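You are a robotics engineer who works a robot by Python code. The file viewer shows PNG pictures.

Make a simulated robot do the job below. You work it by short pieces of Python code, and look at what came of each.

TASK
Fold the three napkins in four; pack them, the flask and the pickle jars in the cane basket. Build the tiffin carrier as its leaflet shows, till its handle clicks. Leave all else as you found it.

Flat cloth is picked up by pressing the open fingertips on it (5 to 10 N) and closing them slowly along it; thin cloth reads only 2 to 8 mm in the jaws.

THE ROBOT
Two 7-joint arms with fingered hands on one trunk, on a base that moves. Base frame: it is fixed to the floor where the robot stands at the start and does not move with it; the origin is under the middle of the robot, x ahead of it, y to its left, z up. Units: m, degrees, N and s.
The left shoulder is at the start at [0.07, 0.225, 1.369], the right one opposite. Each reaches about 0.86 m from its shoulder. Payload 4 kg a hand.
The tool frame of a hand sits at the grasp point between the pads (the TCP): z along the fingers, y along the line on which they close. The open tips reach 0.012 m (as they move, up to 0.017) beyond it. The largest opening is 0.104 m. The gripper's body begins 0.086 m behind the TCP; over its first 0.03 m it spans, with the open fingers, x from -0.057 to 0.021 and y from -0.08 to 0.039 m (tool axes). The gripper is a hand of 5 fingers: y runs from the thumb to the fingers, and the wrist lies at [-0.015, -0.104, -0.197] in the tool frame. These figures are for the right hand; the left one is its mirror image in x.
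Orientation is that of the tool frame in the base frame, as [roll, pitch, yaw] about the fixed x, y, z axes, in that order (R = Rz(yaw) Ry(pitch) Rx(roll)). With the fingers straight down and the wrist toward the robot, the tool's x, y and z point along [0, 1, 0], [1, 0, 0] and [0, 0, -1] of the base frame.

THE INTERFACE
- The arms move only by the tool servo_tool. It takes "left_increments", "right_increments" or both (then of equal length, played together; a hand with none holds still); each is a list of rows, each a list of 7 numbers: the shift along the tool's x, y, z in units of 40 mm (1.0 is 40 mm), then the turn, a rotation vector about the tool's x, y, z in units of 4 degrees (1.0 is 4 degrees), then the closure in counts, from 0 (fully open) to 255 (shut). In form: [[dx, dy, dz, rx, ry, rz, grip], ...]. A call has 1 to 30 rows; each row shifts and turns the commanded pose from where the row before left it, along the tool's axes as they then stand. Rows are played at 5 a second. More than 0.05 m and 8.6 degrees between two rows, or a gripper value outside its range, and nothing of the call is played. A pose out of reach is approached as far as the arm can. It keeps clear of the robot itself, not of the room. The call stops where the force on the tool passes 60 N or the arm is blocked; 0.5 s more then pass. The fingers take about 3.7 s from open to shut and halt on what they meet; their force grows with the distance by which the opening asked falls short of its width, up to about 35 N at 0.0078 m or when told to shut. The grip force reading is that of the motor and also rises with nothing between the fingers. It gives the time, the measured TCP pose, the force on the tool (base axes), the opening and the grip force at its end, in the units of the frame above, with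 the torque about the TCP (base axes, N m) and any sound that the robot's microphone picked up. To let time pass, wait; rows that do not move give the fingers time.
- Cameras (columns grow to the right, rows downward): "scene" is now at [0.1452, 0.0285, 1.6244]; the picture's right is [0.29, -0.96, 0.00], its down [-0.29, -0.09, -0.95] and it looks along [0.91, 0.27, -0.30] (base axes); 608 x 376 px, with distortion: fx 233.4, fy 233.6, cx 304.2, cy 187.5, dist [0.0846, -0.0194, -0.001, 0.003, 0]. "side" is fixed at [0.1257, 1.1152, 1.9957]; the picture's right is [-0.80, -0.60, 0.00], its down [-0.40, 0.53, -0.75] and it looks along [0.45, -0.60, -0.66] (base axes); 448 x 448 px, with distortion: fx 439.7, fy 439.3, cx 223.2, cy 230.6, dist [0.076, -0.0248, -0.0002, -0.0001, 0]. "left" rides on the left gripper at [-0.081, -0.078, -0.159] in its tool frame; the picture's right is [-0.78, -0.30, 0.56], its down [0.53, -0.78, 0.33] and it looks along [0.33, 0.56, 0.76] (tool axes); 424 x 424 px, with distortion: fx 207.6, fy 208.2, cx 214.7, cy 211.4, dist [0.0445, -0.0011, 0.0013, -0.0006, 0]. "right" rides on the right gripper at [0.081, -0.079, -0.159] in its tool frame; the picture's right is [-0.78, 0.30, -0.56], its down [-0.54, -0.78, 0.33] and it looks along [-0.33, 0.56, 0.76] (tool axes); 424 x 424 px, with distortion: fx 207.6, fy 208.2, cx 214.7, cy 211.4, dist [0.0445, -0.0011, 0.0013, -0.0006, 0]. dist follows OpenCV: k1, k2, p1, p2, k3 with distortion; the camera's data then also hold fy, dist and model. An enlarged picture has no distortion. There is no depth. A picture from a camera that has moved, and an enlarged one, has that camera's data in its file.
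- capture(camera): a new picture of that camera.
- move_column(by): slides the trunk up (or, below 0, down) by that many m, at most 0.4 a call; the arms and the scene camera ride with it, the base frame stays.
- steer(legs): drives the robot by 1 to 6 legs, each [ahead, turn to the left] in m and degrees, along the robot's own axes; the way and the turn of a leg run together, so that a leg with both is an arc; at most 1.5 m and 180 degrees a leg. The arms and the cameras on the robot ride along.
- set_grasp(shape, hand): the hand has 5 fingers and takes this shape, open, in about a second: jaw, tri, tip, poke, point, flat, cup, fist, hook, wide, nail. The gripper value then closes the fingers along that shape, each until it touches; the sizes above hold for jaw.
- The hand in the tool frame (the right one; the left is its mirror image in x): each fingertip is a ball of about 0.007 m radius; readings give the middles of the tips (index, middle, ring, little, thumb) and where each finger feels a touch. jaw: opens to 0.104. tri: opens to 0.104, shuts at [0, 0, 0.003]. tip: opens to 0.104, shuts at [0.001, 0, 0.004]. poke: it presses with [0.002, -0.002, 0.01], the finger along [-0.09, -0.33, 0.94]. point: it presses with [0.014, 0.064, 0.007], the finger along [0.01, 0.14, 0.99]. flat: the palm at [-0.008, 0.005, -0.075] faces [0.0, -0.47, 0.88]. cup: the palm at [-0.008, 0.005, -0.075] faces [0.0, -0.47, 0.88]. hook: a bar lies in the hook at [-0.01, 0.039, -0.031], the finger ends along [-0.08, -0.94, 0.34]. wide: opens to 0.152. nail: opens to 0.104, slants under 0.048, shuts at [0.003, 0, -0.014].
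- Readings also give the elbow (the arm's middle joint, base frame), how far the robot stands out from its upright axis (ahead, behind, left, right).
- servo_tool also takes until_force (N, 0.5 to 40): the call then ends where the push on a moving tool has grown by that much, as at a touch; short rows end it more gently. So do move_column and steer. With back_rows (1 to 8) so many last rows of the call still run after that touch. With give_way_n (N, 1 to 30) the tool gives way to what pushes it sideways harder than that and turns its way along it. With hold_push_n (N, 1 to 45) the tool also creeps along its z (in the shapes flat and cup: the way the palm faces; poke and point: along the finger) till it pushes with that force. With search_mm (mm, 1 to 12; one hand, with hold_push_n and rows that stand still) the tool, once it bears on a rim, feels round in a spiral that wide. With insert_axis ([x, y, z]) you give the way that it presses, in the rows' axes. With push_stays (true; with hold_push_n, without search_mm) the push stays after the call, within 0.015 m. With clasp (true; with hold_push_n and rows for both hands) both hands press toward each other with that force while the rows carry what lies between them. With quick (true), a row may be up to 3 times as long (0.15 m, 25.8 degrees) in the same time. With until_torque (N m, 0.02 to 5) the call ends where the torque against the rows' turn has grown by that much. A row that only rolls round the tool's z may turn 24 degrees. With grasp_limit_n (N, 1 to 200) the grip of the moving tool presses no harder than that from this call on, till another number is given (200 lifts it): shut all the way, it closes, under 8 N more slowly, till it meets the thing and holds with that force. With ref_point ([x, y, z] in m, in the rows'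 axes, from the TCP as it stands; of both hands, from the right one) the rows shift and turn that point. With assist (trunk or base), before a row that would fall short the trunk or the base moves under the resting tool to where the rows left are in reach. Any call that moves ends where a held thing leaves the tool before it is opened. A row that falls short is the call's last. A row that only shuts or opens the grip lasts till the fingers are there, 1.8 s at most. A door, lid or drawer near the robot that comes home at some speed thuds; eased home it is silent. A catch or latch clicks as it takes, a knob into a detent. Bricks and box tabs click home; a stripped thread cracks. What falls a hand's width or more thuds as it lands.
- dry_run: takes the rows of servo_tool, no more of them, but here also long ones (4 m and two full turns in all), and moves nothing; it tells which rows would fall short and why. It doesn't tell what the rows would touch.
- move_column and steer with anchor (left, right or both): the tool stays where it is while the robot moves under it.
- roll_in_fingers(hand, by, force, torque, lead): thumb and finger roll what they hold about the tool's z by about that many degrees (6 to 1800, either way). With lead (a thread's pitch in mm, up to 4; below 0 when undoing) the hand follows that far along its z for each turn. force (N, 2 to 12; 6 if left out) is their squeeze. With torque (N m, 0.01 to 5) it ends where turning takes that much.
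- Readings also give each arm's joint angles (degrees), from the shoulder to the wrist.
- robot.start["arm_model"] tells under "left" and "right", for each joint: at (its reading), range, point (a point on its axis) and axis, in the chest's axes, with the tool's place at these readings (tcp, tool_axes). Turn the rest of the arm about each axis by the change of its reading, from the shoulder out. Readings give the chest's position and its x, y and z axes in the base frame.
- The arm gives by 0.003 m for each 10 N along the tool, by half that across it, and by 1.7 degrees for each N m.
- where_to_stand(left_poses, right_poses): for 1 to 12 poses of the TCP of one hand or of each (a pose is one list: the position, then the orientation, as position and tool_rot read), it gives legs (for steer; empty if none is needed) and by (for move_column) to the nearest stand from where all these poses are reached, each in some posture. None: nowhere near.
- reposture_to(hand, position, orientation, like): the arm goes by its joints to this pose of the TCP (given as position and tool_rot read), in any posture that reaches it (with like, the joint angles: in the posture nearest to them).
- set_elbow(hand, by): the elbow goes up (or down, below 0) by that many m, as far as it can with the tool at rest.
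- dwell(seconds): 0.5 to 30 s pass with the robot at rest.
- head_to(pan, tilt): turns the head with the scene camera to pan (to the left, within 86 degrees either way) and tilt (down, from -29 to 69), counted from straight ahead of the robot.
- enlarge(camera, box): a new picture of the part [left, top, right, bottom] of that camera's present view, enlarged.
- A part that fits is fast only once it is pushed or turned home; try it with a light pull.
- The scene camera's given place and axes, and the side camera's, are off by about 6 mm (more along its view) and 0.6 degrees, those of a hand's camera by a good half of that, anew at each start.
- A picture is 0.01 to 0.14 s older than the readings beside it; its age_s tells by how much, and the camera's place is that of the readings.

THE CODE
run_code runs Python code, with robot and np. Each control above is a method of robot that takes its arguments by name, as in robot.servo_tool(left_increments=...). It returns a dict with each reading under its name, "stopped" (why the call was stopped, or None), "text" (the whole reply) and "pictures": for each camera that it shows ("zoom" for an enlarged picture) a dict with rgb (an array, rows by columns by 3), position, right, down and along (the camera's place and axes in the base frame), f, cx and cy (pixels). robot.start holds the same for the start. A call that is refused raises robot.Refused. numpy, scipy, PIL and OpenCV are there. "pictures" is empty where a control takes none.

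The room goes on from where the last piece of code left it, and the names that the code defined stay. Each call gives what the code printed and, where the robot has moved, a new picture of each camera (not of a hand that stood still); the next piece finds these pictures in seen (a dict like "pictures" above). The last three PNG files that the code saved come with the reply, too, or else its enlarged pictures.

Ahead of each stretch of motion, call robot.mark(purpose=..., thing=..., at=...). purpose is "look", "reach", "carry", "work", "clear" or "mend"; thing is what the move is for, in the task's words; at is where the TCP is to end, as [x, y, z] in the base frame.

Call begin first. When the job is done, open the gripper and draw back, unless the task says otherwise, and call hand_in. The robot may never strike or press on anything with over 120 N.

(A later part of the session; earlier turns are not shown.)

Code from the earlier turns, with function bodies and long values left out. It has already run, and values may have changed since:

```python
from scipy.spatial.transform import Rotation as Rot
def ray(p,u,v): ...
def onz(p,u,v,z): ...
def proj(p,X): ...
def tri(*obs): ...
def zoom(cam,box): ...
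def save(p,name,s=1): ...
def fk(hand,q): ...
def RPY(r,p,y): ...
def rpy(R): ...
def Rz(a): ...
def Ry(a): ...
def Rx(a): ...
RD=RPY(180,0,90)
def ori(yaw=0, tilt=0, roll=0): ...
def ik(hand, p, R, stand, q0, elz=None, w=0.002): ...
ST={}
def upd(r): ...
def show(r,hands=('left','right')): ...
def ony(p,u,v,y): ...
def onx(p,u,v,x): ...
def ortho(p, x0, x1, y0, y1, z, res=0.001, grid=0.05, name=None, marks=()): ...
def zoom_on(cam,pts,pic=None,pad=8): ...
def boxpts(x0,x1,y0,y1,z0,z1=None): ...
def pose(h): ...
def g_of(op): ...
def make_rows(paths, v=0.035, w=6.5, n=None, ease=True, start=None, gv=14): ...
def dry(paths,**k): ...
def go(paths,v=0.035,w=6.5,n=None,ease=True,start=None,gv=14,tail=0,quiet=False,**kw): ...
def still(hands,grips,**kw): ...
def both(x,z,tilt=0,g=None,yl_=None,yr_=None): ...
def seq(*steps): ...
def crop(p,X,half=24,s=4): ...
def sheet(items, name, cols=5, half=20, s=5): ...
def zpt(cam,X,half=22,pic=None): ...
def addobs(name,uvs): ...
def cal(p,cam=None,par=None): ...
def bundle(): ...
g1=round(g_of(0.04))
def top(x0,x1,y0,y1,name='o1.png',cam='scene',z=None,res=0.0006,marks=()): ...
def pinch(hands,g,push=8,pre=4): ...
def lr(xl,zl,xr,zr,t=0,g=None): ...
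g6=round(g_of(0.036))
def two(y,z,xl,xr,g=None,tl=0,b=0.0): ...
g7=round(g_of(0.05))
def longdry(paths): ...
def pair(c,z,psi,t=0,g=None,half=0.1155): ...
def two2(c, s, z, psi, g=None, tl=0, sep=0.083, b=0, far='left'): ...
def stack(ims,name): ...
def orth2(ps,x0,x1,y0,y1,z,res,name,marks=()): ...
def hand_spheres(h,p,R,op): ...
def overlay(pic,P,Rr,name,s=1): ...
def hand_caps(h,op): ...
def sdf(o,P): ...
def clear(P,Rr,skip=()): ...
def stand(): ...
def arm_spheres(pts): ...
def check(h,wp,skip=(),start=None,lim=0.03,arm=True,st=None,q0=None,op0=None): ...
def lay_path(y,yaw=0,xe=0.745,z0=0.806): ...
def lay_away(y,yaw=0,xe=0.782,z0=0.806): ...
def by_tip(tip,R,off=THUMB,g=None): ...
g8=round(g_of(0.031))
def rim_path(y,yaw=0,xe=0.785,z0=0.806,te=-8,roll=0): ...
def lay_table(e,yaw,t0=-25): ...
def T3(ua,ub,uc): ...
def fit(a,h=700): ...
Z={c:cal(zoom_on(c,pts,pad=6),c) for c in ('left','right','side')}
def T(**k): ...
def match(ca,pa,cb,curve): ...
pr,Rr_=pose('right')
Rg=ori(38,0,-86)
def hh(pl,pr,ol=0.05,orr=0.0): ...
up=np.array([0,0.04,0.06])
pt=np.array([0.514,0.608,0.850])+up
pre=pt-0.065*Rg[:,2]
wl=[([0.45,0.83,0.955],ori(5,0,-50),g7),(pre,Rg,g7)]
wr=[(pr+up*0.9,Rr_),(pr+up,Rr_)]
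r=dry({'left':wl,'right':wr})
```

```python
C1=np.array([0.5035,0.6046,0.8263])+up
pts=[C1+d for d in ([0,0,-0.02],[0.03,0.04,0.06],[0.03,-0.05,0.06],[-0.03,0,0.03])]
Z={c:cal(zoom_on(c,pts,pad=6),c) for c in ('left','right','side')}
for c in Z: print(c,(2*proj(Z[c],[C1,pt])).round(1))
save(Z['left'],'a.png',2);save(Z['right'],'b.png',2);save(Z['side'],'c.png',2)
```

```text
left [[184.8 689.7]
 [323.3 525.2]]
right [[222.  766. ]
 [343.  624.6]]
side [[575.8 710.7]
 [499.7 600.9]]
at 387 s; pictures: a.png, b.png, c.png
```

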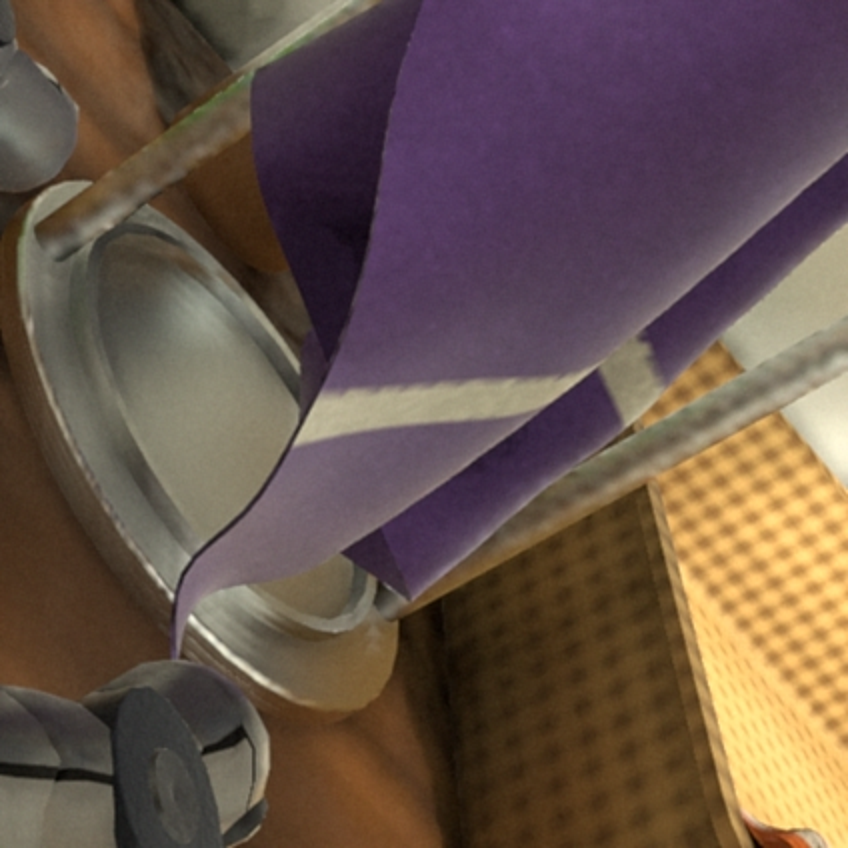

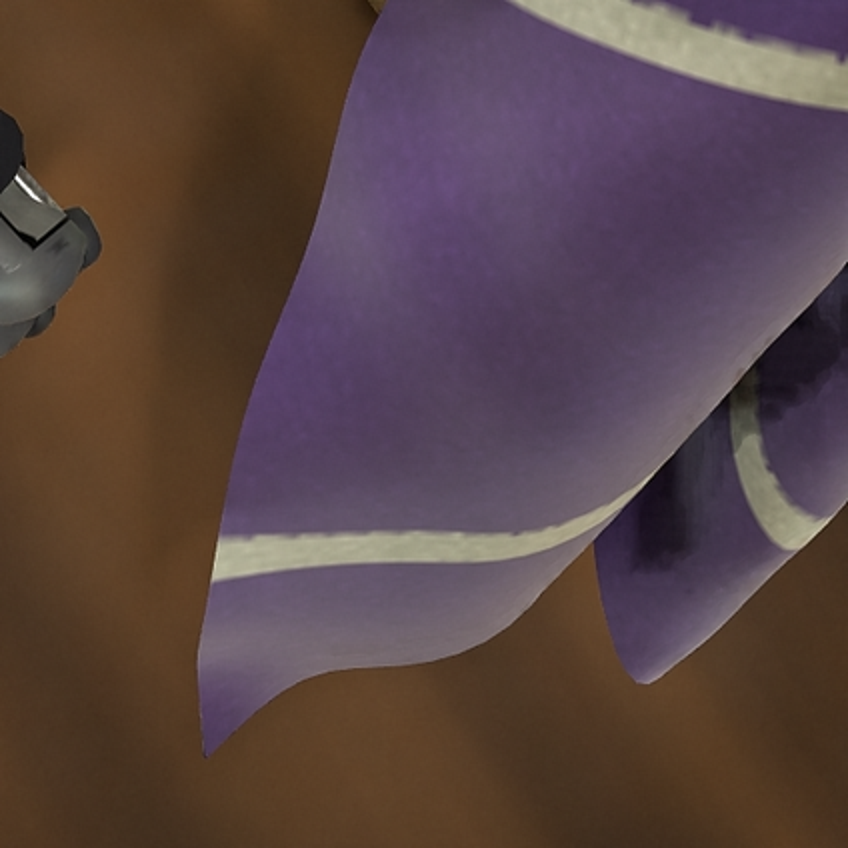

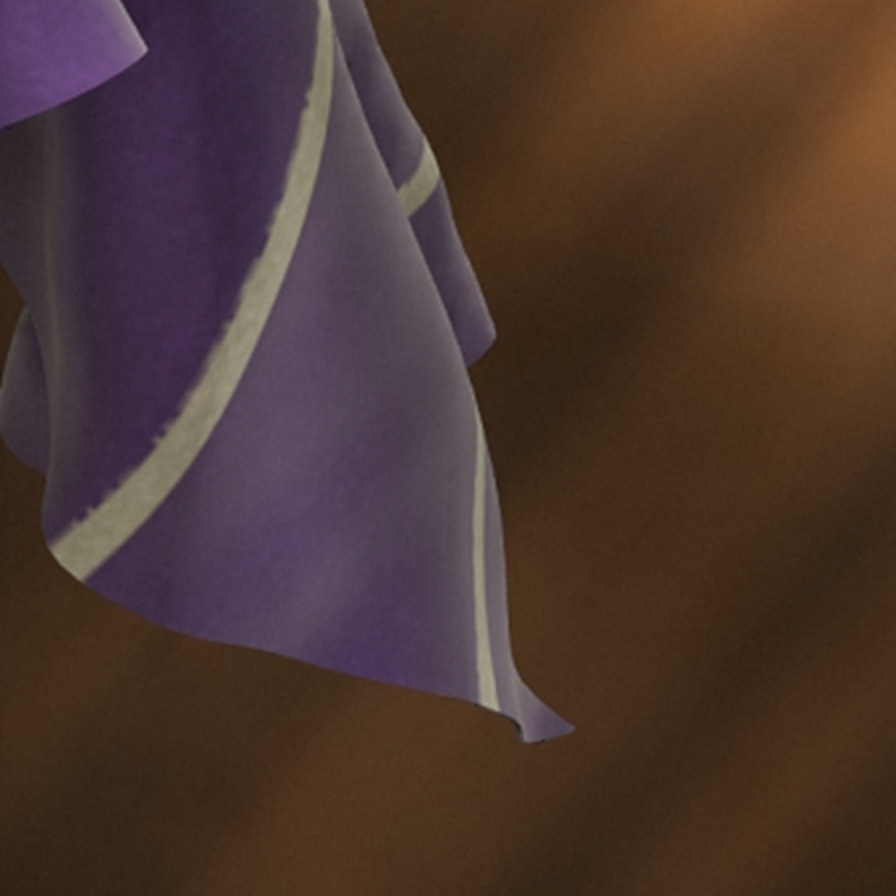

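```python
print('lobe2',T(left=(410,598),right=(645,683),side=(485,355)))
print('C1',T(right=(206,757),side=(575,729)),'stripe',T(left=(308,420),right=(215,560),side=(488,707)))
tg=pt+np.array([-0.001,0.001,0.0])-0.003*Rg[:,2]
robot.mark(purpose='reach',thing='corner of the purple napkin',at=tg.tolist())
go({'left':[(tg,Rg,g6)]},v=0.02,quiet=True)
r=still('left',[255,255]);print(r['left_fingertips'])
```

```text
lobe2 (array([0.5463, 0.6098, 0.8955]), [0.0009, 0.0025, 0.0026])
C1 (array([0.5021, 0.6471, 0.8868]), [0.0003, 0.0003]) stripe (array([0.5015, 0.6671, 0.9231]), [0.001, 0.0007, 0.0006])
t 392.0 stopped: None | base [0.1346, 0.5383, 29.1] chest z 1.3692
  left [0.5113, 0.6518, 0.911] [-178.5, 86.4, 129.4] F [-0.6, -2.2, 0.8] M [0.11, 0.1, 0.13] open 0.0 gf 35.3 q [-13.7, 2.7, -27.6, 81.1, 136.0, -24.3, -55.8] el [0.028, 0.744, 1.044]
  * left_mean force [-0.62, -2.22, 0.82]
  * right_mean force [0.31, -0.45, 0.04]
  * left joints allow a turn about the tool's z of [120.0, -50.0]
  * stops so far 2
[[-0.0068, 0.0032, 0.0045], [0.012, 0.0019, 0.0048], [0.027, -0.0009, 0.0009], [0.0426, 0.0022, -0.012], [0.0011, -0.0019, 0.0032]]
at 392 s; pictures: scene, left, side
```

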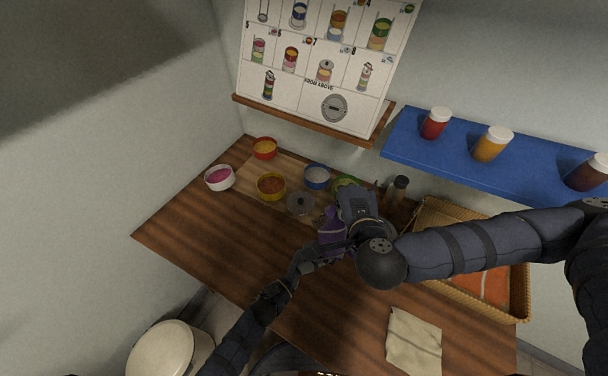

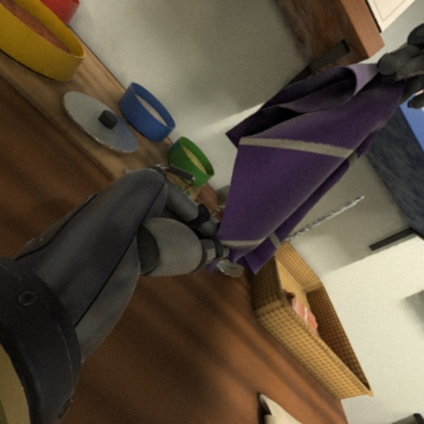

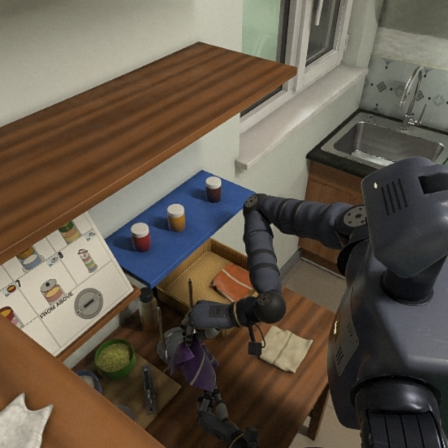

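```python
Z={c:cal(zoom_on(c,pts,pad=6),c) for c in ('left','right','side')}
save(Z['left'],'a.png',2);save(Z['right'],'b.png',2);save(Z['side'],'c.png',2)
print(ST['right_fingertips'])
```

```text
[[0.0074, 0.0006, 0.0038], [-0.0128, 0.0011, 0.0048], [-0.0281, -0.0002, 0.001], [-0.0428, 0.0029, -0.0135], [-0.0009, 0.0017, 0.0014]]
at 393 s; pictures: a.png, b.png, c.png
```

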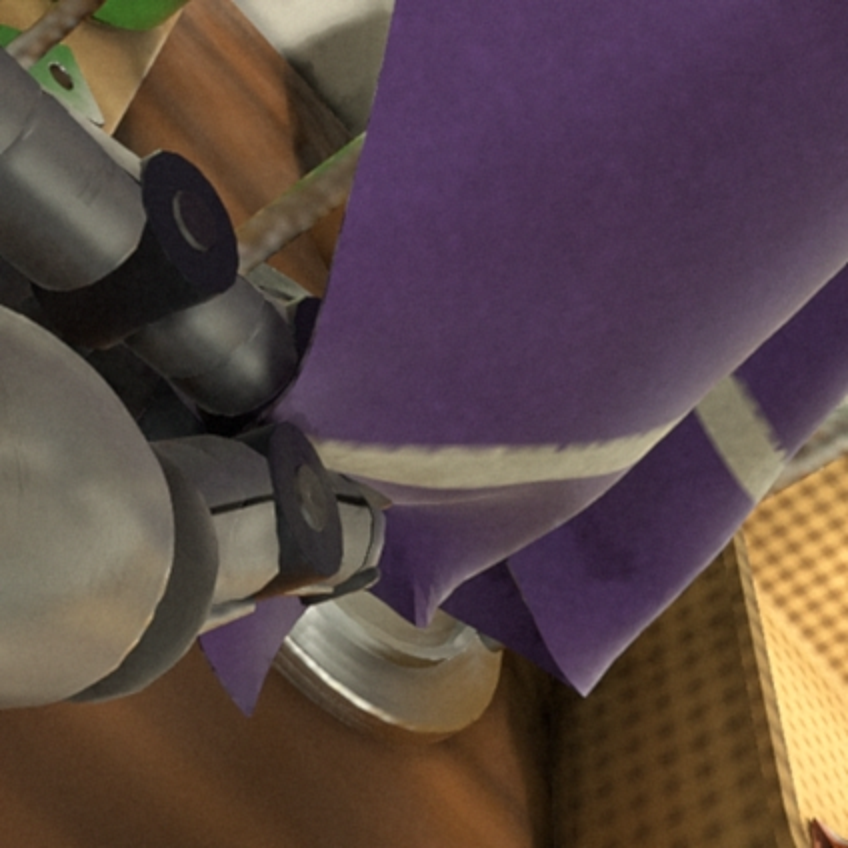

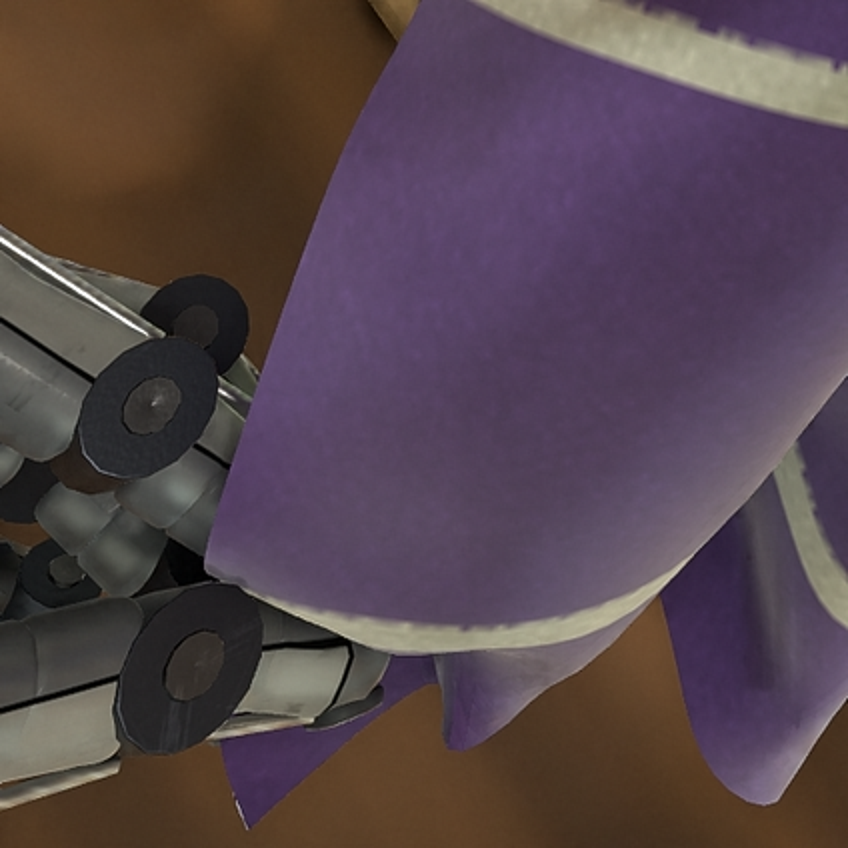

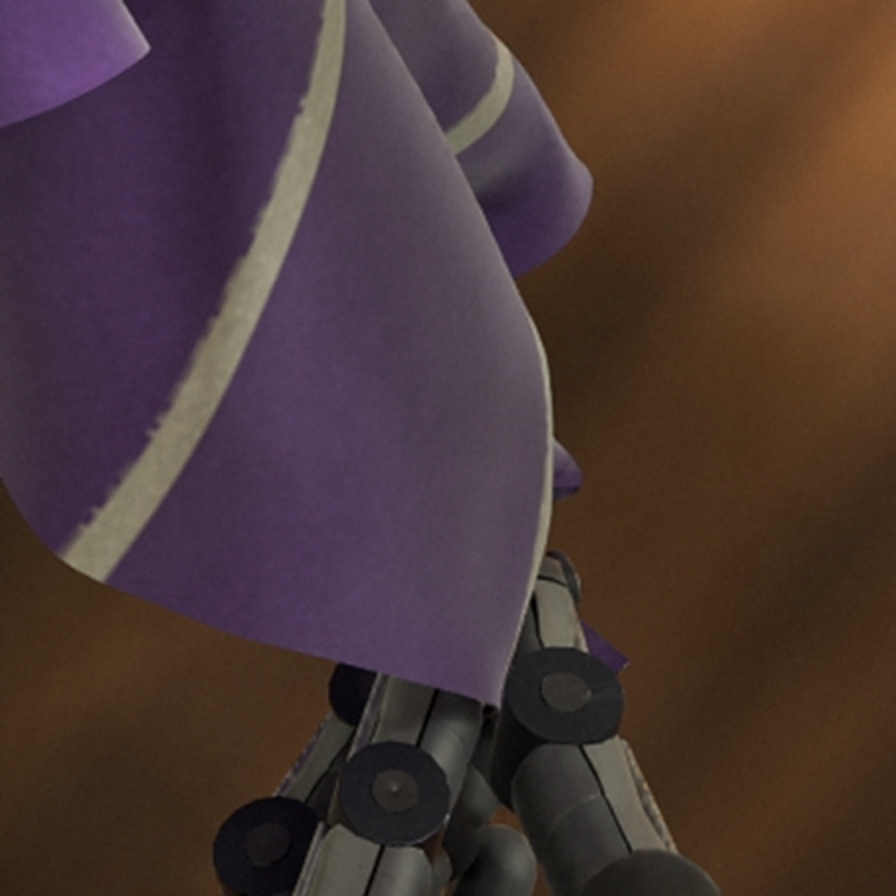

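```python
wl=[([0.495,0.735,0.955],ori(25,0,-72)),([0.49,0.795,1.03],ori(10,10,-52)),([0.495,0.815,1.10],ori(0,20,-35))]
wr=[([0.566,0.667,1.09],ori(30,29)),([0.566,0.662,1.075],ori(28,30)),([0.565,0.66,1.06],ori(26,30))]
for a,b in zip(wl,wr): print(hh(a,b,0),np.linalg.norm(np.array(a[0])-b[0]).round(3))
check('left',wl,lim=0.05)
r=dry({'left':wl,'right':wr})
if 'every row' in r['text'] and min(hh(a,b,0) for a,b in zip(wl,wr))>0.02:
    robot.mark(purpose='mend',thing='purple napkin, to spread it by its corners',at=wl[-1][0])
    r=go({'left':wl,'right':wr},v=0.025);print(r['left_fingertips'])
```

```text
0.137 0.167
0.131 0.16
0.135 0.175
{} ik miss 0.0 q [  91.   56. -125.  126.  163.   23.  -43.]
12 rows: every row is in reach
left fingertips at the last pose, as now bent (base frame): [[0.499, 0.807, 1.102], [0.498, 0.822, 1.09], [0.494, 0.836, 1.084], [0.492, 0.856, 1.086], [0.494, 0.813, 1.097]]
right fingertips at the last pose, as now bent (base frame): [[0.564, 0.667, 1.057], [0.574, 0.649, 1.056], [0.578, 0.635, 1.059], [0.579, 0.619, 1.072], [0.566, 0.659, 1.061]]
t 396.3 stopped: None | base [0.1346, 0.5383, 29.1] chest z 1.3703
  left [0.4937, 0.8145, 1.0994] [160.2, 34.9, 90.0] F [0.5, -1.0, -0.7] M [-0.12, -0.03, 0.05] open 0.0 gf 34.8 q [94.3, 54.7, -129.0, 126.6, 158.9, 23.7, -37.4] el [0.134, 1.096, 1.373]
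  right [0.5647, 0.6598, 1.0605] [150.1, -0.3, 116.0] F [1.0, 2.9, 0.1] M [-0.15, 0.24, -0.09] open 0.0 gf 35.2 q [56.8, 38.4, -104.4, 134.7, -18.5, -101.7, 100.5] el [0.593, 0.321, 1.218]
  * left joints allow a turn about the tool's z of [20.0, -10.0]
  * right joints allow a turn about the tool's z of [80.0, -100.0]
  * stops so far 2
[[-0.0068, 0.0032, 0.0045], [0.012, 0.0019, 0.0048], [0.027, -0.0009, 0.0009], [0.0426, 0.0022, -0.012], [0.0013, -0.0008, 0.0024]]
at 396 s; pictures: scene, right, left, side
```

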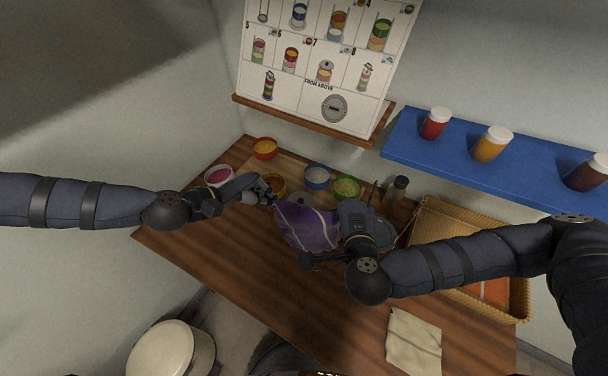

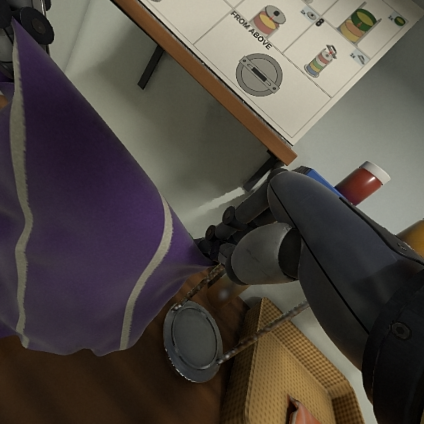

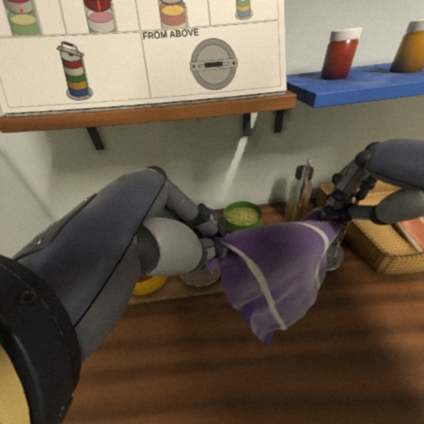

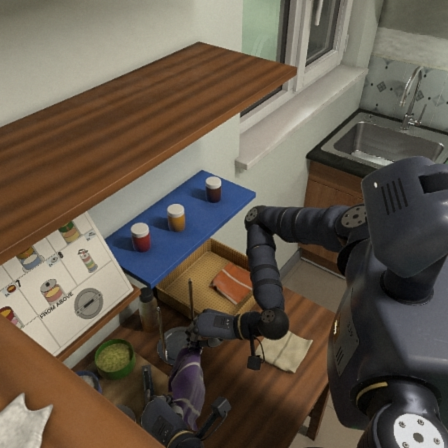

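```python
wl=[([0.50,0.815,1.115],ori(0,20,-33)),([0.52,0.83,1.17],ori(0,22,-28)),([0.535,0.85,1.205],ori(0,25,-22))]
wr=[([0.56,0.665,1.07],ori(26,30),g1),([0.555,0.64,1.06],ori(18,25,20),g7),([0.53,0.64,0.99],ori(0,10,55),g7)]
check('left',wl,lim=0.08);check('right',wr,lim=0.08)
r=dry({'left':wl,'right':wr})
r=longdry({'left':wl+[([0.52,0.90,1.12],ori(0,15,-10)),([0.56,0.90,0.95],ori(0,0,0)),([0.42,0.90,0.83],ori(0,30,0))]})
r=longdry({'right':wr+[([0.535,0.78,0.96],ori(0,0,88)),([0.52,0.65,1.12],ori(0,25,10)),([0.56,0.65,0.95],ori(0,0,0)),([0.42,0.65,0.83],ori(0,30,0))]})
```

```text
{'arm:upperL': (0.003, [0.535, 0.85, 1.205])} ik miss 0.0024 q [ 126.   45. -146.  128.  163.   26.  -29.]
{'arm:blue': (0.076, [0.563, 0.665, 1.069])} ik miss 0.0 q [  34.   50. -101.  126.  -43.  -77.  165.]
19 rows: left hand would fall short: row 16 (row 16: joint 3, 5 at its end (1 is at the shoulder); short by 0.008 m and 1.0 degrees; another posture of the arm reaches the last pose; with assist the robot looks for a place from which the rows are in reach)
left fingertips at the last pose, as now bent (base frame): [[0.54, 0.842, 1.206], [0.539, 0.859, 1.198], [0.535, 0.874, 1.195], [0.532, 0.893, 1.201], [0.535, 0.849, 1.203]]
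right fingertips at the last pose, as now bent (base frame): [[0.532, 0.647, 0.993], [0.532, 0.636, 0.976], [0.531, 0.624, 0.966], [0.53, 0.604, 0.962], [0.531, 0.639, 0.989]]
['left hand would fall short: row 3, 4, 5, 6 (row 3: joint 3, 5 at its end (1 is at the shoulder); short by 0.021 m and 3.0 degrees; another posture of the arm reaches the last pose; with assist the robot looks for a place from which the rows are in reach)']
['every row is in reach']
at 396 s; pictures: scene, side
```

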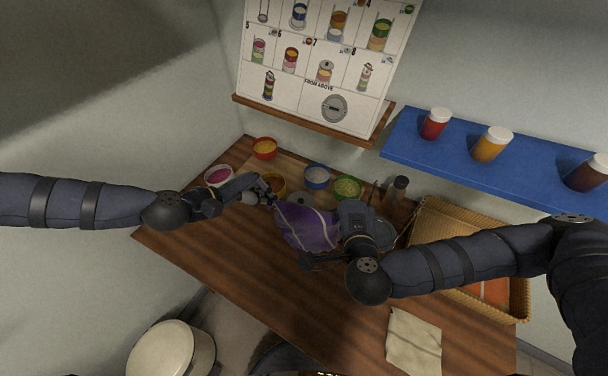

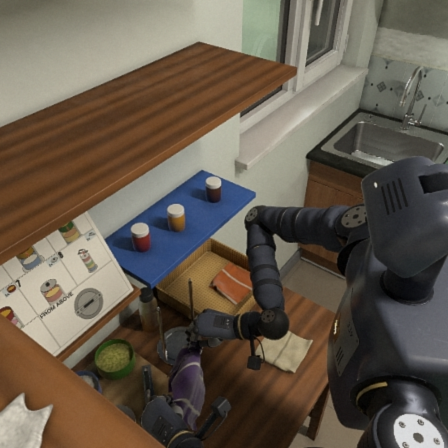

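```python
def jpath(h,q0,q1,op=0.0,n=13,st=None,skip=()):
    st=st or stand();C=np.array([st[0],st[1],st[3]]);Rc=Rz(st[2]);out=[]
    for t in np.linspace(0,1,n):
        q=np.array(q0)*(1-t)+np.array(q1)*t;a,b,pts=fk(h,q);p=Rc@a+C;R=Rc@b;pts=(Rc@pts.T).T+C
        c=clear(*hand_spheres(h,p,R,op),skip);c.update({'arm:'+k:v for k,v in clear(*arm_spheres(pts)).items()});k=min(c,key=c.get)
        out.append((p,R));print(round(t,2),p.round(3),'z',R[:,2].round(2),'y',R[:,1].round(2),'el',pts[3].round(2),k,round(c[k],3))
    return out
q0=np.array(ST['left_joint angles'])
tgL=(np.array([0.535,0.85,1.205]),ori(0,25,-22))
for elz in (1.1,1.2,1.3):
    q,e,er,pts=ik('left',*tgL,stand(),[50,50,-80,125,10,-60,120],elz=elz);print(elz,q.round(0),e,pts[3].round(2))
q1,e,er,pts=ik('left',*tgL,stand(),[50,50,-80,125,10,-60,120],elz=1.25)
_=jpath('left',q0,q1)
```

```text
1.1 [ 37.  45. -37. 129.  45. -57.  46.] 4.159972913464061e-05 [0.11 1.04 1.19]
1.2 [ 53.  55. -57. 129.  43. -46.  60.] 3.7281076139843024e-05 [0.1  1.08 1.26]
1.3 [ 71.  59. -78. 129.  38. -39.  72.] 2.9984071165299493e-05 [0.1  1.09 1.32]
0.0 [0.494 0.814 1.1  ] z [ 0.34 -0.54 -0.77] y [0.94 0.19 0.28] el [0.13 1.1  1.37] arm:upperL 0.13
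0.08 [0.496 0.784 1.127] z [ 0.33 -0.63 -0.7 ] y [0.94 0.12 0.33] el [0.13 1.1  1.37] arm:upperL 0.138
0.17 [0.491 0.759 1.149] z [ 0.29 -0.7  -0.66] y [0.93 0.04 0.36] el [0.13 1.1  1.36] arm:upperL 0.145
0.25 [0.484 0.739 1.165] z [ 0.23 -0.74 -0.63] y [ 0.92 -0.04  0.39] el [0.13 1.1  1.35] arm:upperL 0.152
0.33 [0.475 0.727 1.175] z [ 0.18 -0.76 -0.63] y [ 0.91 -0.11  0.39] el [0.13 1.09 1.34] arm:upperL 0.159
0.42 [0.469 0.72  1.18 ] z [ 0.14 -0.75 -0.65] y [ 0.9  -0.17  0.39] el [0.13 1.09 1.33] arm:upperL 0.165
0.5 [0.466 0.721 1.181] z [ 0.11 -0.73 -0.68] y [ 0.9  -0.22  0.38] el [0.12 1.09 1.33] arm:upperL 0.171
0.58 [0.468 0.727 1.18 ] z [ 0.11 -0.68 -0.72] y [ 0.91 -0.23  0.35] el [0.12 1.09 1.32] arm:upperL 0.177
0.67 [0.475 0.74  1.178] z [ 0.13 -0.63 -0.76] y [ 0.92 -0.22  0.33] el [0.12 1.09 1.31] arm:upperL 0.183
0.75 [0.487 0.759 1.178] z [ 0.17 -0.57 -0.8 ] y [ 0.93 -0.17  0.32] el [0.11 1.09 1.31] leafshelf 0.184
0.83 [0.502 0.784 1.181] z [ 0.24 -0.5  -0.83] y [ 0.94 -0.09  0.32] el [0.11 1.09 1.3 ] leafshelf 0.177
0.92 [0.519 0.814 1.19 ] z [ 0.32 -0.42 -0.85] y [0.94 0.02 0.35] el [0.11 1.09 1.29] leafshelf 0.172
1.0 [0.535 0.85  1.205] z [ 0.42 -0.34 -0.84] y [0.91 0.16 0.39] el [0.1  1.09 1.29] leaflet 0.168
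at 396 s; pictures: none, as the robot has not moved
```

```python
wr=[([0.555,0.675,1.06],ori(26,30),g8),([0.55,0.645,1.055],ori(18,25,20),g7),([0.525,0.61,0.99],ori(0,10,60),g7)]
check('right',wr,lim=0.08)
r=dry({'right':wr})
if 'every row' in r['text']:
    robot.mark(purpose='clear',thing='purple napkin',at=wr[-1][0])
    go({'right':wr})
    robot.mark(purpose='mend',thing='purple napkin, to hang it by its corner',at=tgL[0].tolist())
    r=robot.reposture_to(hand='left',position=tgL[0].tolist(),orientation=[float(a) for a in rpy(tgL[1])],like=[float(a) for a in q1]);show(r);print(r['left_fingertips'])
```

```text
{'arm:blue': (0.076, [0.558, 0.675, 1.06])} ik miss 0.0 q [ 23.  56. -94. 126. -54. -71. 171.]
18 rows: every row is in reach
right fingertips at the last pose, as now bent (base frame): [[0.527, 0.617, 0.994], [0.527, 0.607, 0.976], [0.526, 0.597, 0.965], [0.525, 0.577, 0.959], [0.526, 0.609, 0.989]]
t 400.6 stopped: None | base [0.1346, 0.5383, 29.1] chest z 1.3695
  right [0.5256, 0.6097, 0.9896] [169.2, -60.0, 90.9] F [0.0, -0.8, -0.7] M [0.04, 0.14, 0.17] open 0.0494 gf 0.0 q [27.2, 55.7, -98.8, 126.3, -53.7, -72.5, 172.6] el [0.511, 0.192, 1.188]
  * right joints allow a turn about the tool's z of [130.0, -180.0]
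  * stops so far 2
Traceback (most recent call last):
  File "code125", line 9, in <module>
    r=robot.reposture_to(hand='left',position=tgL[0].tolist(),orientation=[float(a) for a in rpy(tgL[1])],like=[float(a) for a in q1]);show(r);print(r['left_fingertips'])
Refused: it found no way there; nothing moved
at 401 s; pictures: scene, right, side
```

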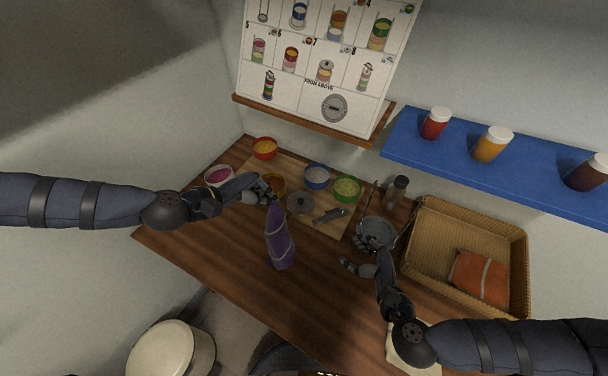

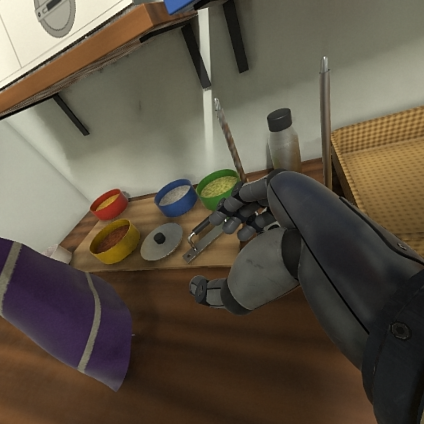

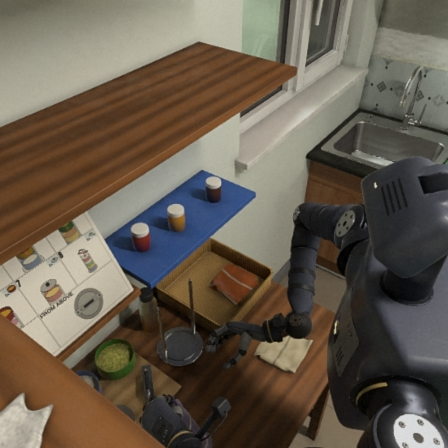

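```python
print(rpy(tgL[1]),q1.round(0))
p,R=pose('left');q=np.array(ST['left_joint angles'])
for elz in (1.33,1.28,1.22,1.16,1.10,1.05):
    for k in range(3): q,e,er,pts=ik('left',p,R,stand(),q,elz=elz)
    print(elz,q.round(0),round(e,4),pts[3].round(2))
```

```text
[155.  22.  90.] [ 62.  58. -68. 129.  41. -42.  66.]
1.33 [  91.   56. -125.  127.  163.   23.  -43.] 0.0 [0.13 1.1  1.36]
1.28 [  91.   56. -125.  127.  163.   23.  -43.] 0.0 [0.13 1.1  1.36]
1.22 [  91.   56. -125.  127.  163.   23.  -43.] 0.0001 [0.13 1.1  1.36]
1.16 [  91.   56. -125.  127.  163.   23.  -43.] 0.0001 [0.13 1.1  1.36]
1.1 [  91.   56. -125.  127.  163.   23.  -43.] 0.0001 [0.13 1.1  1.36]
1.05 [  91.   56. -125.  127.  163.   23.  -43.] 0.0002 [0.13 1.1  1.36]
at 401 s; pictures: none, as the robot has not moved
```

```python
q0=np.array(ST['left_joint angles'])
def qpose(h,q,st=None):
    st=st or stand();C=np.array([st[0],st[1],st[3]]);Rc=Rz(st[2]);a,b,pts=fk(h,q);return Rc@a+C,Rc@b,(Rc@pts.T).T+C
def ytr(R):
    M=R@RD.T;y,r,t=Rot.from_matrix(M).as_euler('ZXY',degrees=True);return np.round([y,-t,r],0)
for q in ([80,56,-110,127,150,-5,-35],[70,56,-95,127,120,-25,-15],[62,56,-80,127,80,-35,25],q1):
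    p,R,pts=qpose('left',q);print(p.round(3),ytr(R),pts[3].round(2))
r=longdry({'left':[([0.5,0.8,1.15],ori(0,25,-50))]});print(r.keys())
```

```text
[0.439 0.713 1.139] [-31.  25. -46.] [0.13 1.09 1.33]
[0.398 0.7   1.132] [-44.  21. -39.] [0.12 1.09 1.3 ]
[0.447 0.751 1.119] [-23.  11. -30.] [0.11 1.09 1.28]
[0.535 0.85  1.204] [  0.  25. -22.] [0.1  1.09 1.29]
['every row is in reach']
dict_keys(['stopped', 'text', 'every row is in reach', 'left fingertips at the last pose, as now bent (base frame)', 'pictures'])
at 403 s; pictures: scene, side
```

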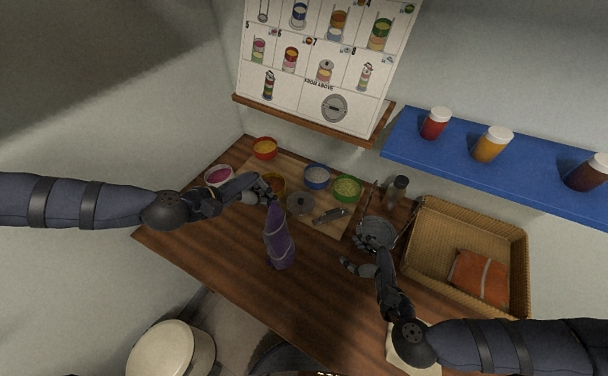

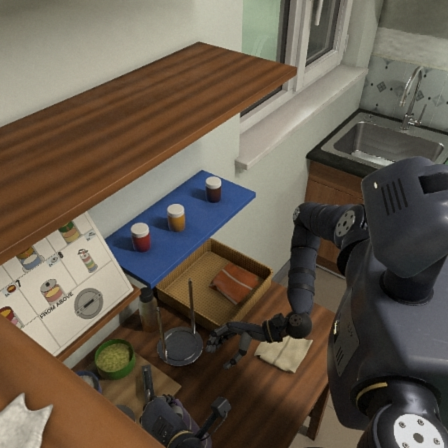

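```python
wl=[([0.47,0.77,1.125],ori(-25,25,-45)),([0.455,0.76,1.14],ori(-45,22,-42)),([0.475,0.79,1.15],ori(-38,12,-30))]
check('left',wl,lim=0.14)
print([hh(a,pose('right'),0,0.05) for a in wl])
rest=[([0.52,0.84,1.20],ori(-10,20,-22)),([0.52,0.90,1.12],ori(0,15,-10)),([0.56,0.90,0.95],ori(0,0,0)),([0.42,0.90,0.83],ori(0,30,0))]
r=dry({'left':wl+rest[:2]},v=0.047,w=8);r2=longdry({'left':wl+rest})
if 'every row' in r['text']:
    robot.mark(purpose='mend',thing='purple napkin, to hang it by its corner',at=wl[-1][0])
    go({'left':wl})
```

```text
{'arm:upperL': (0.114, [0.475, 0.79, 1.15])} ik miss 0.0 q [  97.   50. -113.  111.  140.  -32.  -29.]
[0.189, 0.191, 0.218]
16 rows: every row is in reach
left fingertips at the last pose, as now bent (base frame): [[0.524, 0.892, 1.119], [0.523, 0.91, 1.115], [0.519, 0.926, 1.115], [0.519, 0.943, 1.126], [0.52, 0.9, 1.118]]
['every row is in reach']
t 405.5 stopped: None | base [0.1346, 0.5383, 29.1] chest z 1.3691
  left [0.475, 0.7895, 1.1503] [167.9, 29.8, 52.1] F [0.4, -2.2, -0.9] M [0.17, -0.14, 0.2] open 0.0 gf 34.8 q [87.2, 52.4, -100.8, 111.6, 128.7, -36.1, -20.5] el [0.1501, 1.092, 1.355]
  * left joints allow a turn about the tool's z of [160.0, -200.0]
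  * stops so far 2
at 405 s; pictures: scene, left, side
```

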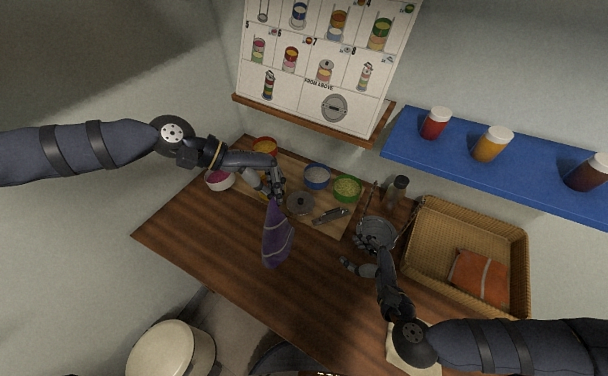

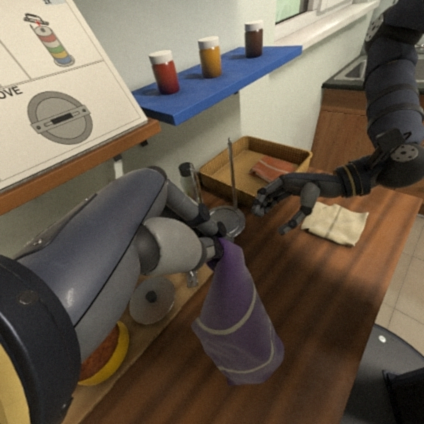

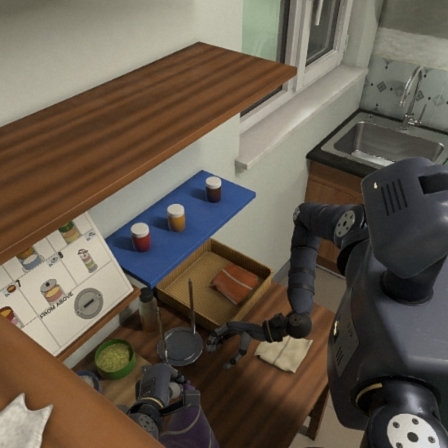

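```python
p,_=pose('left');pts=boxpts(p[0]-0.07,p[0]+0.07,p[1]-0.1,p[1]+0.06,0.8)
pts=np.r_[np.array(pts),np.array(boxpts(p[0]-0.05,p[0]+0.05,p[1]-0.08,p[1]+0.04,1.05))]
Z={c:cal(zoom_on(c,pts,pad=6),c) for c in ('left','right','scene','side')}
save(np.hstack([fit(Z['left']['rgb'],848),fit(Z['right']['rgb'],848)]),'a.png');save(Z['scene'],'b.png',2);save(Z['side'],'c.png',2)
```

```text
at 408 s; pictures: a.png, b.png, c.png
```

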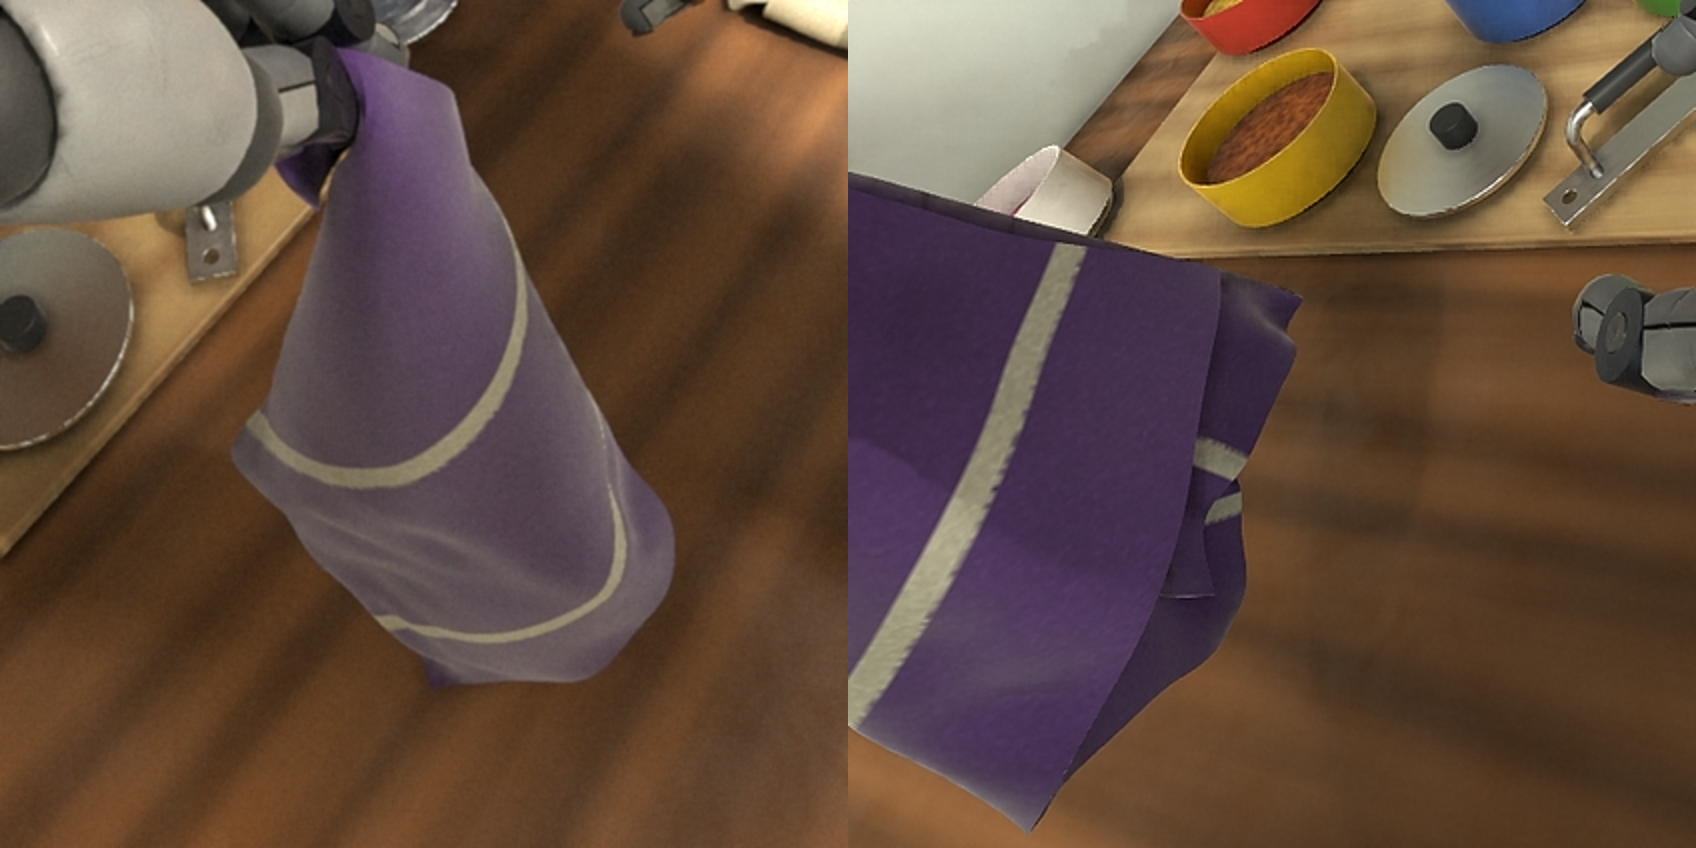

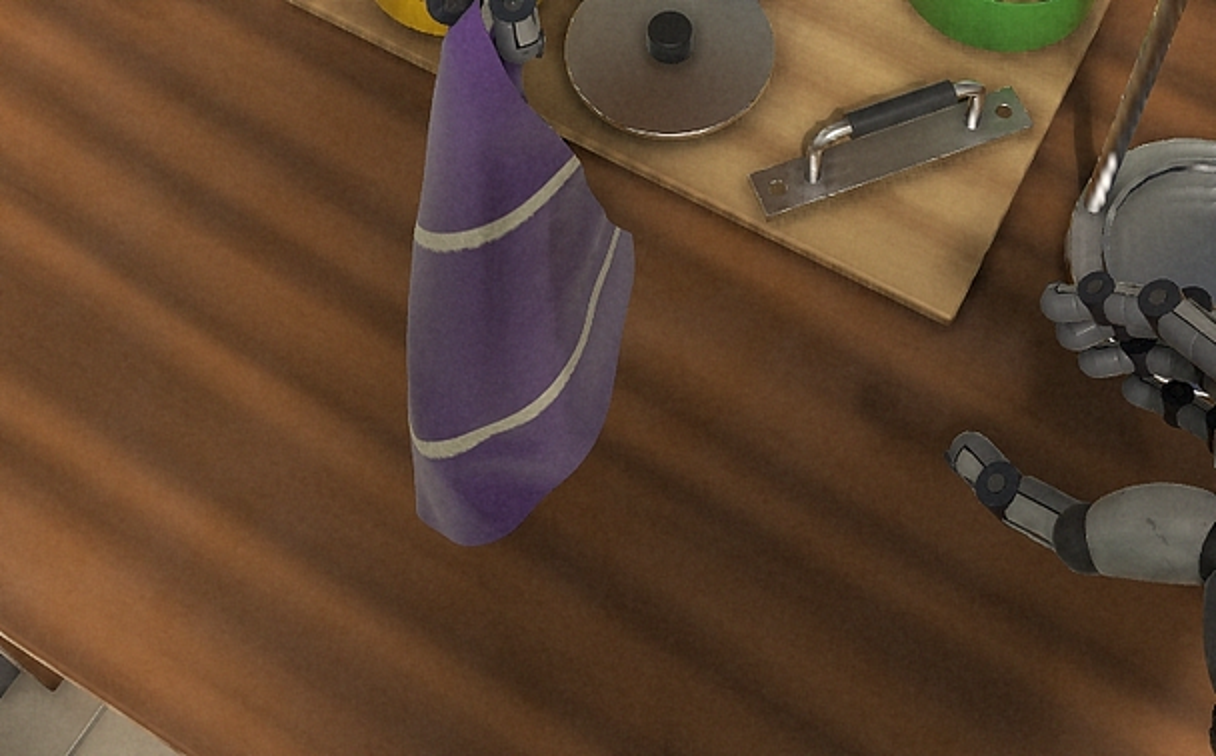

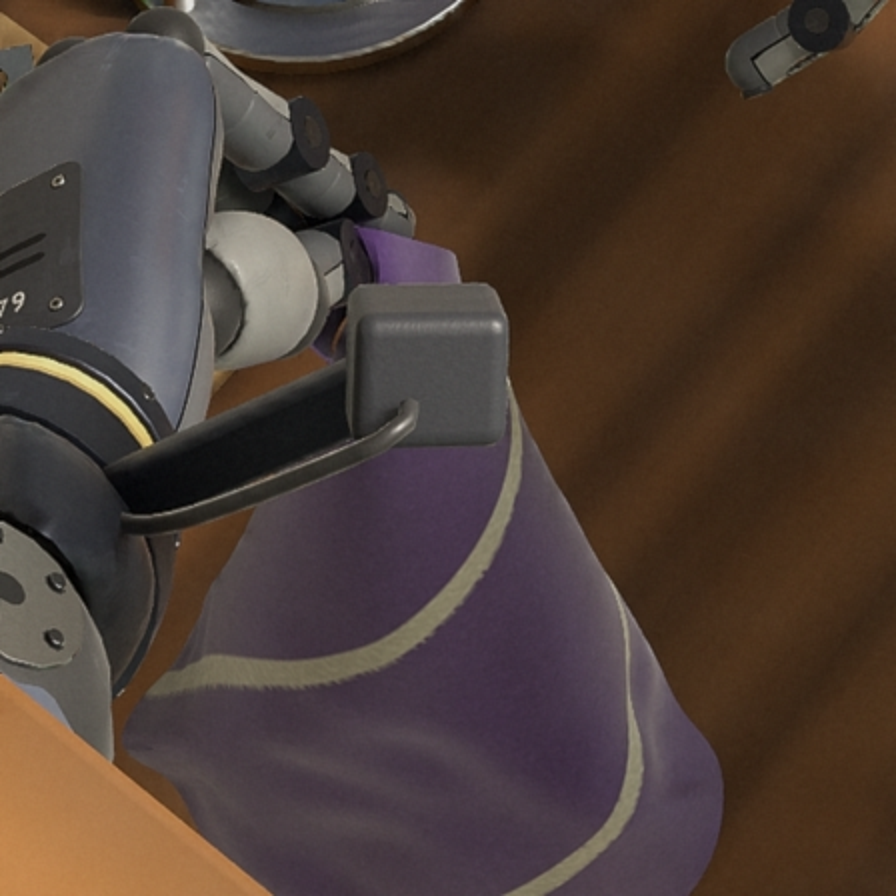

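```python
D1,_e=T(right=(372,272),scene=(632,234));print('D1',D1,_e)
print('stripe3 end',T(right=(224,247),scene=(618,229)))
cv=[(632,234),(633,280),(618,360),(600,430),(580,465),(545,495),(520,525),(480,545)]
for pa in [(360,380),(345,480),(315,585),(255,700),(183,830)]: print('edge',match('right',pa,'scene',cv))
cv=[(618,229),(600,290),(580,350),(550,395),(500,425),(450,448)]
for pa in [(190,340),(150,440),(90,560),(20,680)]: print('stripe',match('right',pa,'scene',cv))
print('S1 guess',onz(Z['scene'],578/2,158/2,1.03))
print('behind', [onz(Z['right'],u/2,v/2,z).round(3) for u,v,z in ((453,296,0.87),(453,296,0.9),(365,597,0.85),(365,597,0.82))])
```

```text
D1 [0.5168 0.7708 0.9663] [0.0007, 0.0007]
stripe3 end (array([0.4966, 0.763 , 1.0124]), [0.0004, 0.0004])
edge (array([0.4852, 0.7551, 0.9612]), [0.0001, 0.0001], array([625., 324.]))
edge (array([0.4621, 0.7479, 0.9548]), [0.0001, 0.0001], array([611., 389.]))
edge (array([0.4398, 0.7438, 0.9506]), [0.0001, 0.0001], array([590., 448.]))
edge (array([0.4169, 0.7505, 0.9447]), [0.0, 0.0], array([542., 498.]))
edge (array([0.393 , 0.7635, 0.935 ]), [0.0004, 0.0004], array([480., 545.]))
stripe (array([0.4748, 0.7577, 1.0076]), [0.0001, 0.0001], array([601., 288.]))
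stripe (array([0.4537, 0.7532, 1.0035]), [0.0001, 0.0001], array([581., 346.]))
stripe (array([0.4315, 0.7571, 0.9964]), [0.0, 0.0], array([540., 401.]))
stripe (array([0.4104, 0.7758, 0.9829]), [0.0001, 0.0001], array([466., 441.]))
S1 guess [0.5061 0.7853 1.03  ]
behind [array([0.559, 0.851, 0.87 ]), array([0.543, 0.813, 0.9  ]), array([0.449, 0.837, 0.85 ]), array([0.452, 0.87 , 0.82 ])]
at 408 s; pictures: none, as the robot has not moved
```

```python
print(T(right=(224,247),scene=(578,158)))
for c in Z: print(c,np.round(Z[c]['position'],3),Z[c]['rgb'].shape)
cvs=[(618,229),(600,290),(580,350),(550,395),(500,425),(450,448),(425,450),(412,435)]
for pa in [(603,430),(618,520),(610,590),(560,622),(490,638),(430,630),(385,620)]: print('lower',match('left',pa,'scene',cvs))
cvs=[(578,160),(545,195),(500,225),(450,243),(418,238)]
for pa in [(520,270),(515,350),(470,430),(400,475),(320,470),(255,420)]: print('upper',match('left',pa,'scene',cvs))
print('left end upper',T(left=(255,420),side=(152,688)),T(left=(232,455),side=(125,740)))
pr_=robot.capture(camera='right')['pictures']['right'];save(pr_,'a.png',2)
```

```text
(array([0.5137, 0.7959, 0.9987]), [0.0067, 0.0067])
left [0.39  0.856 1.307] (424, 424, 3)
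right [0.423 0.528 1.128] (424, 424, 3)
scene [0.249 0.597 1.568] (378, 608, 3)
side [0.124 1.118 1.997] (448, 448, 3)
lower (array([0.4225, 0.7614, 0.9971]), [0.0002, 0.0002], array([516., 416.]))
lower (array([0.4084, 0.7756, 0.9862]), [0.0001, 0.0001], array([462., 442.]))
lower (array([0.4015, 0.7918, 0.9885]), [0.0, 0.0], array([412., 435.]))
lower (array([0.4094, 0.8011, 0.9562]), [0.0001, 0.0001], array([415., 438.]))
lower (array([0.428 , 0.8103, 0.8925]), [0.0, 0.0], array([441., 449.]))
lower (array([0.4514, 0.8176, 0.8421]), [0.0, 0.0], array([471., 438.]))
lower (array([0.4736, 0.8237, 0.7992]), [0.0001, 0.0001], array([495., 427.]))
upper (array([0.4436, 0.7729, 1.0909]), [0.0001, 0.0001], array([498., 226.]))
upper (array([0.4366, 0.7851, 1.0813]), [0.0001, 0.0001], array([457., 241.]))
upper (array([0.4372, 0.8013, 1.0667]), [0.0, 0.0], array([421., 239.]))
upper (array([0.4516, 0.8128, 1.0312]), [0.0001, 0.0001], array([430., 240.]))
upper (array([0.4825, 0.8192, 0.9798]), [0.0, 0.0], array([478., 233.]))
upper (array([0.5193, 0.8185, 0.9479]), [0.0, 0.0], array([536., 201.]))
left end upper (array([0.5389, 0.8135, 0.8996]), [0.002, 0.002]) (array([0.535 , 0.8284, 0.903 ]), [0.0013, 0.0013])
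at 410 s; pictures: a.png
```

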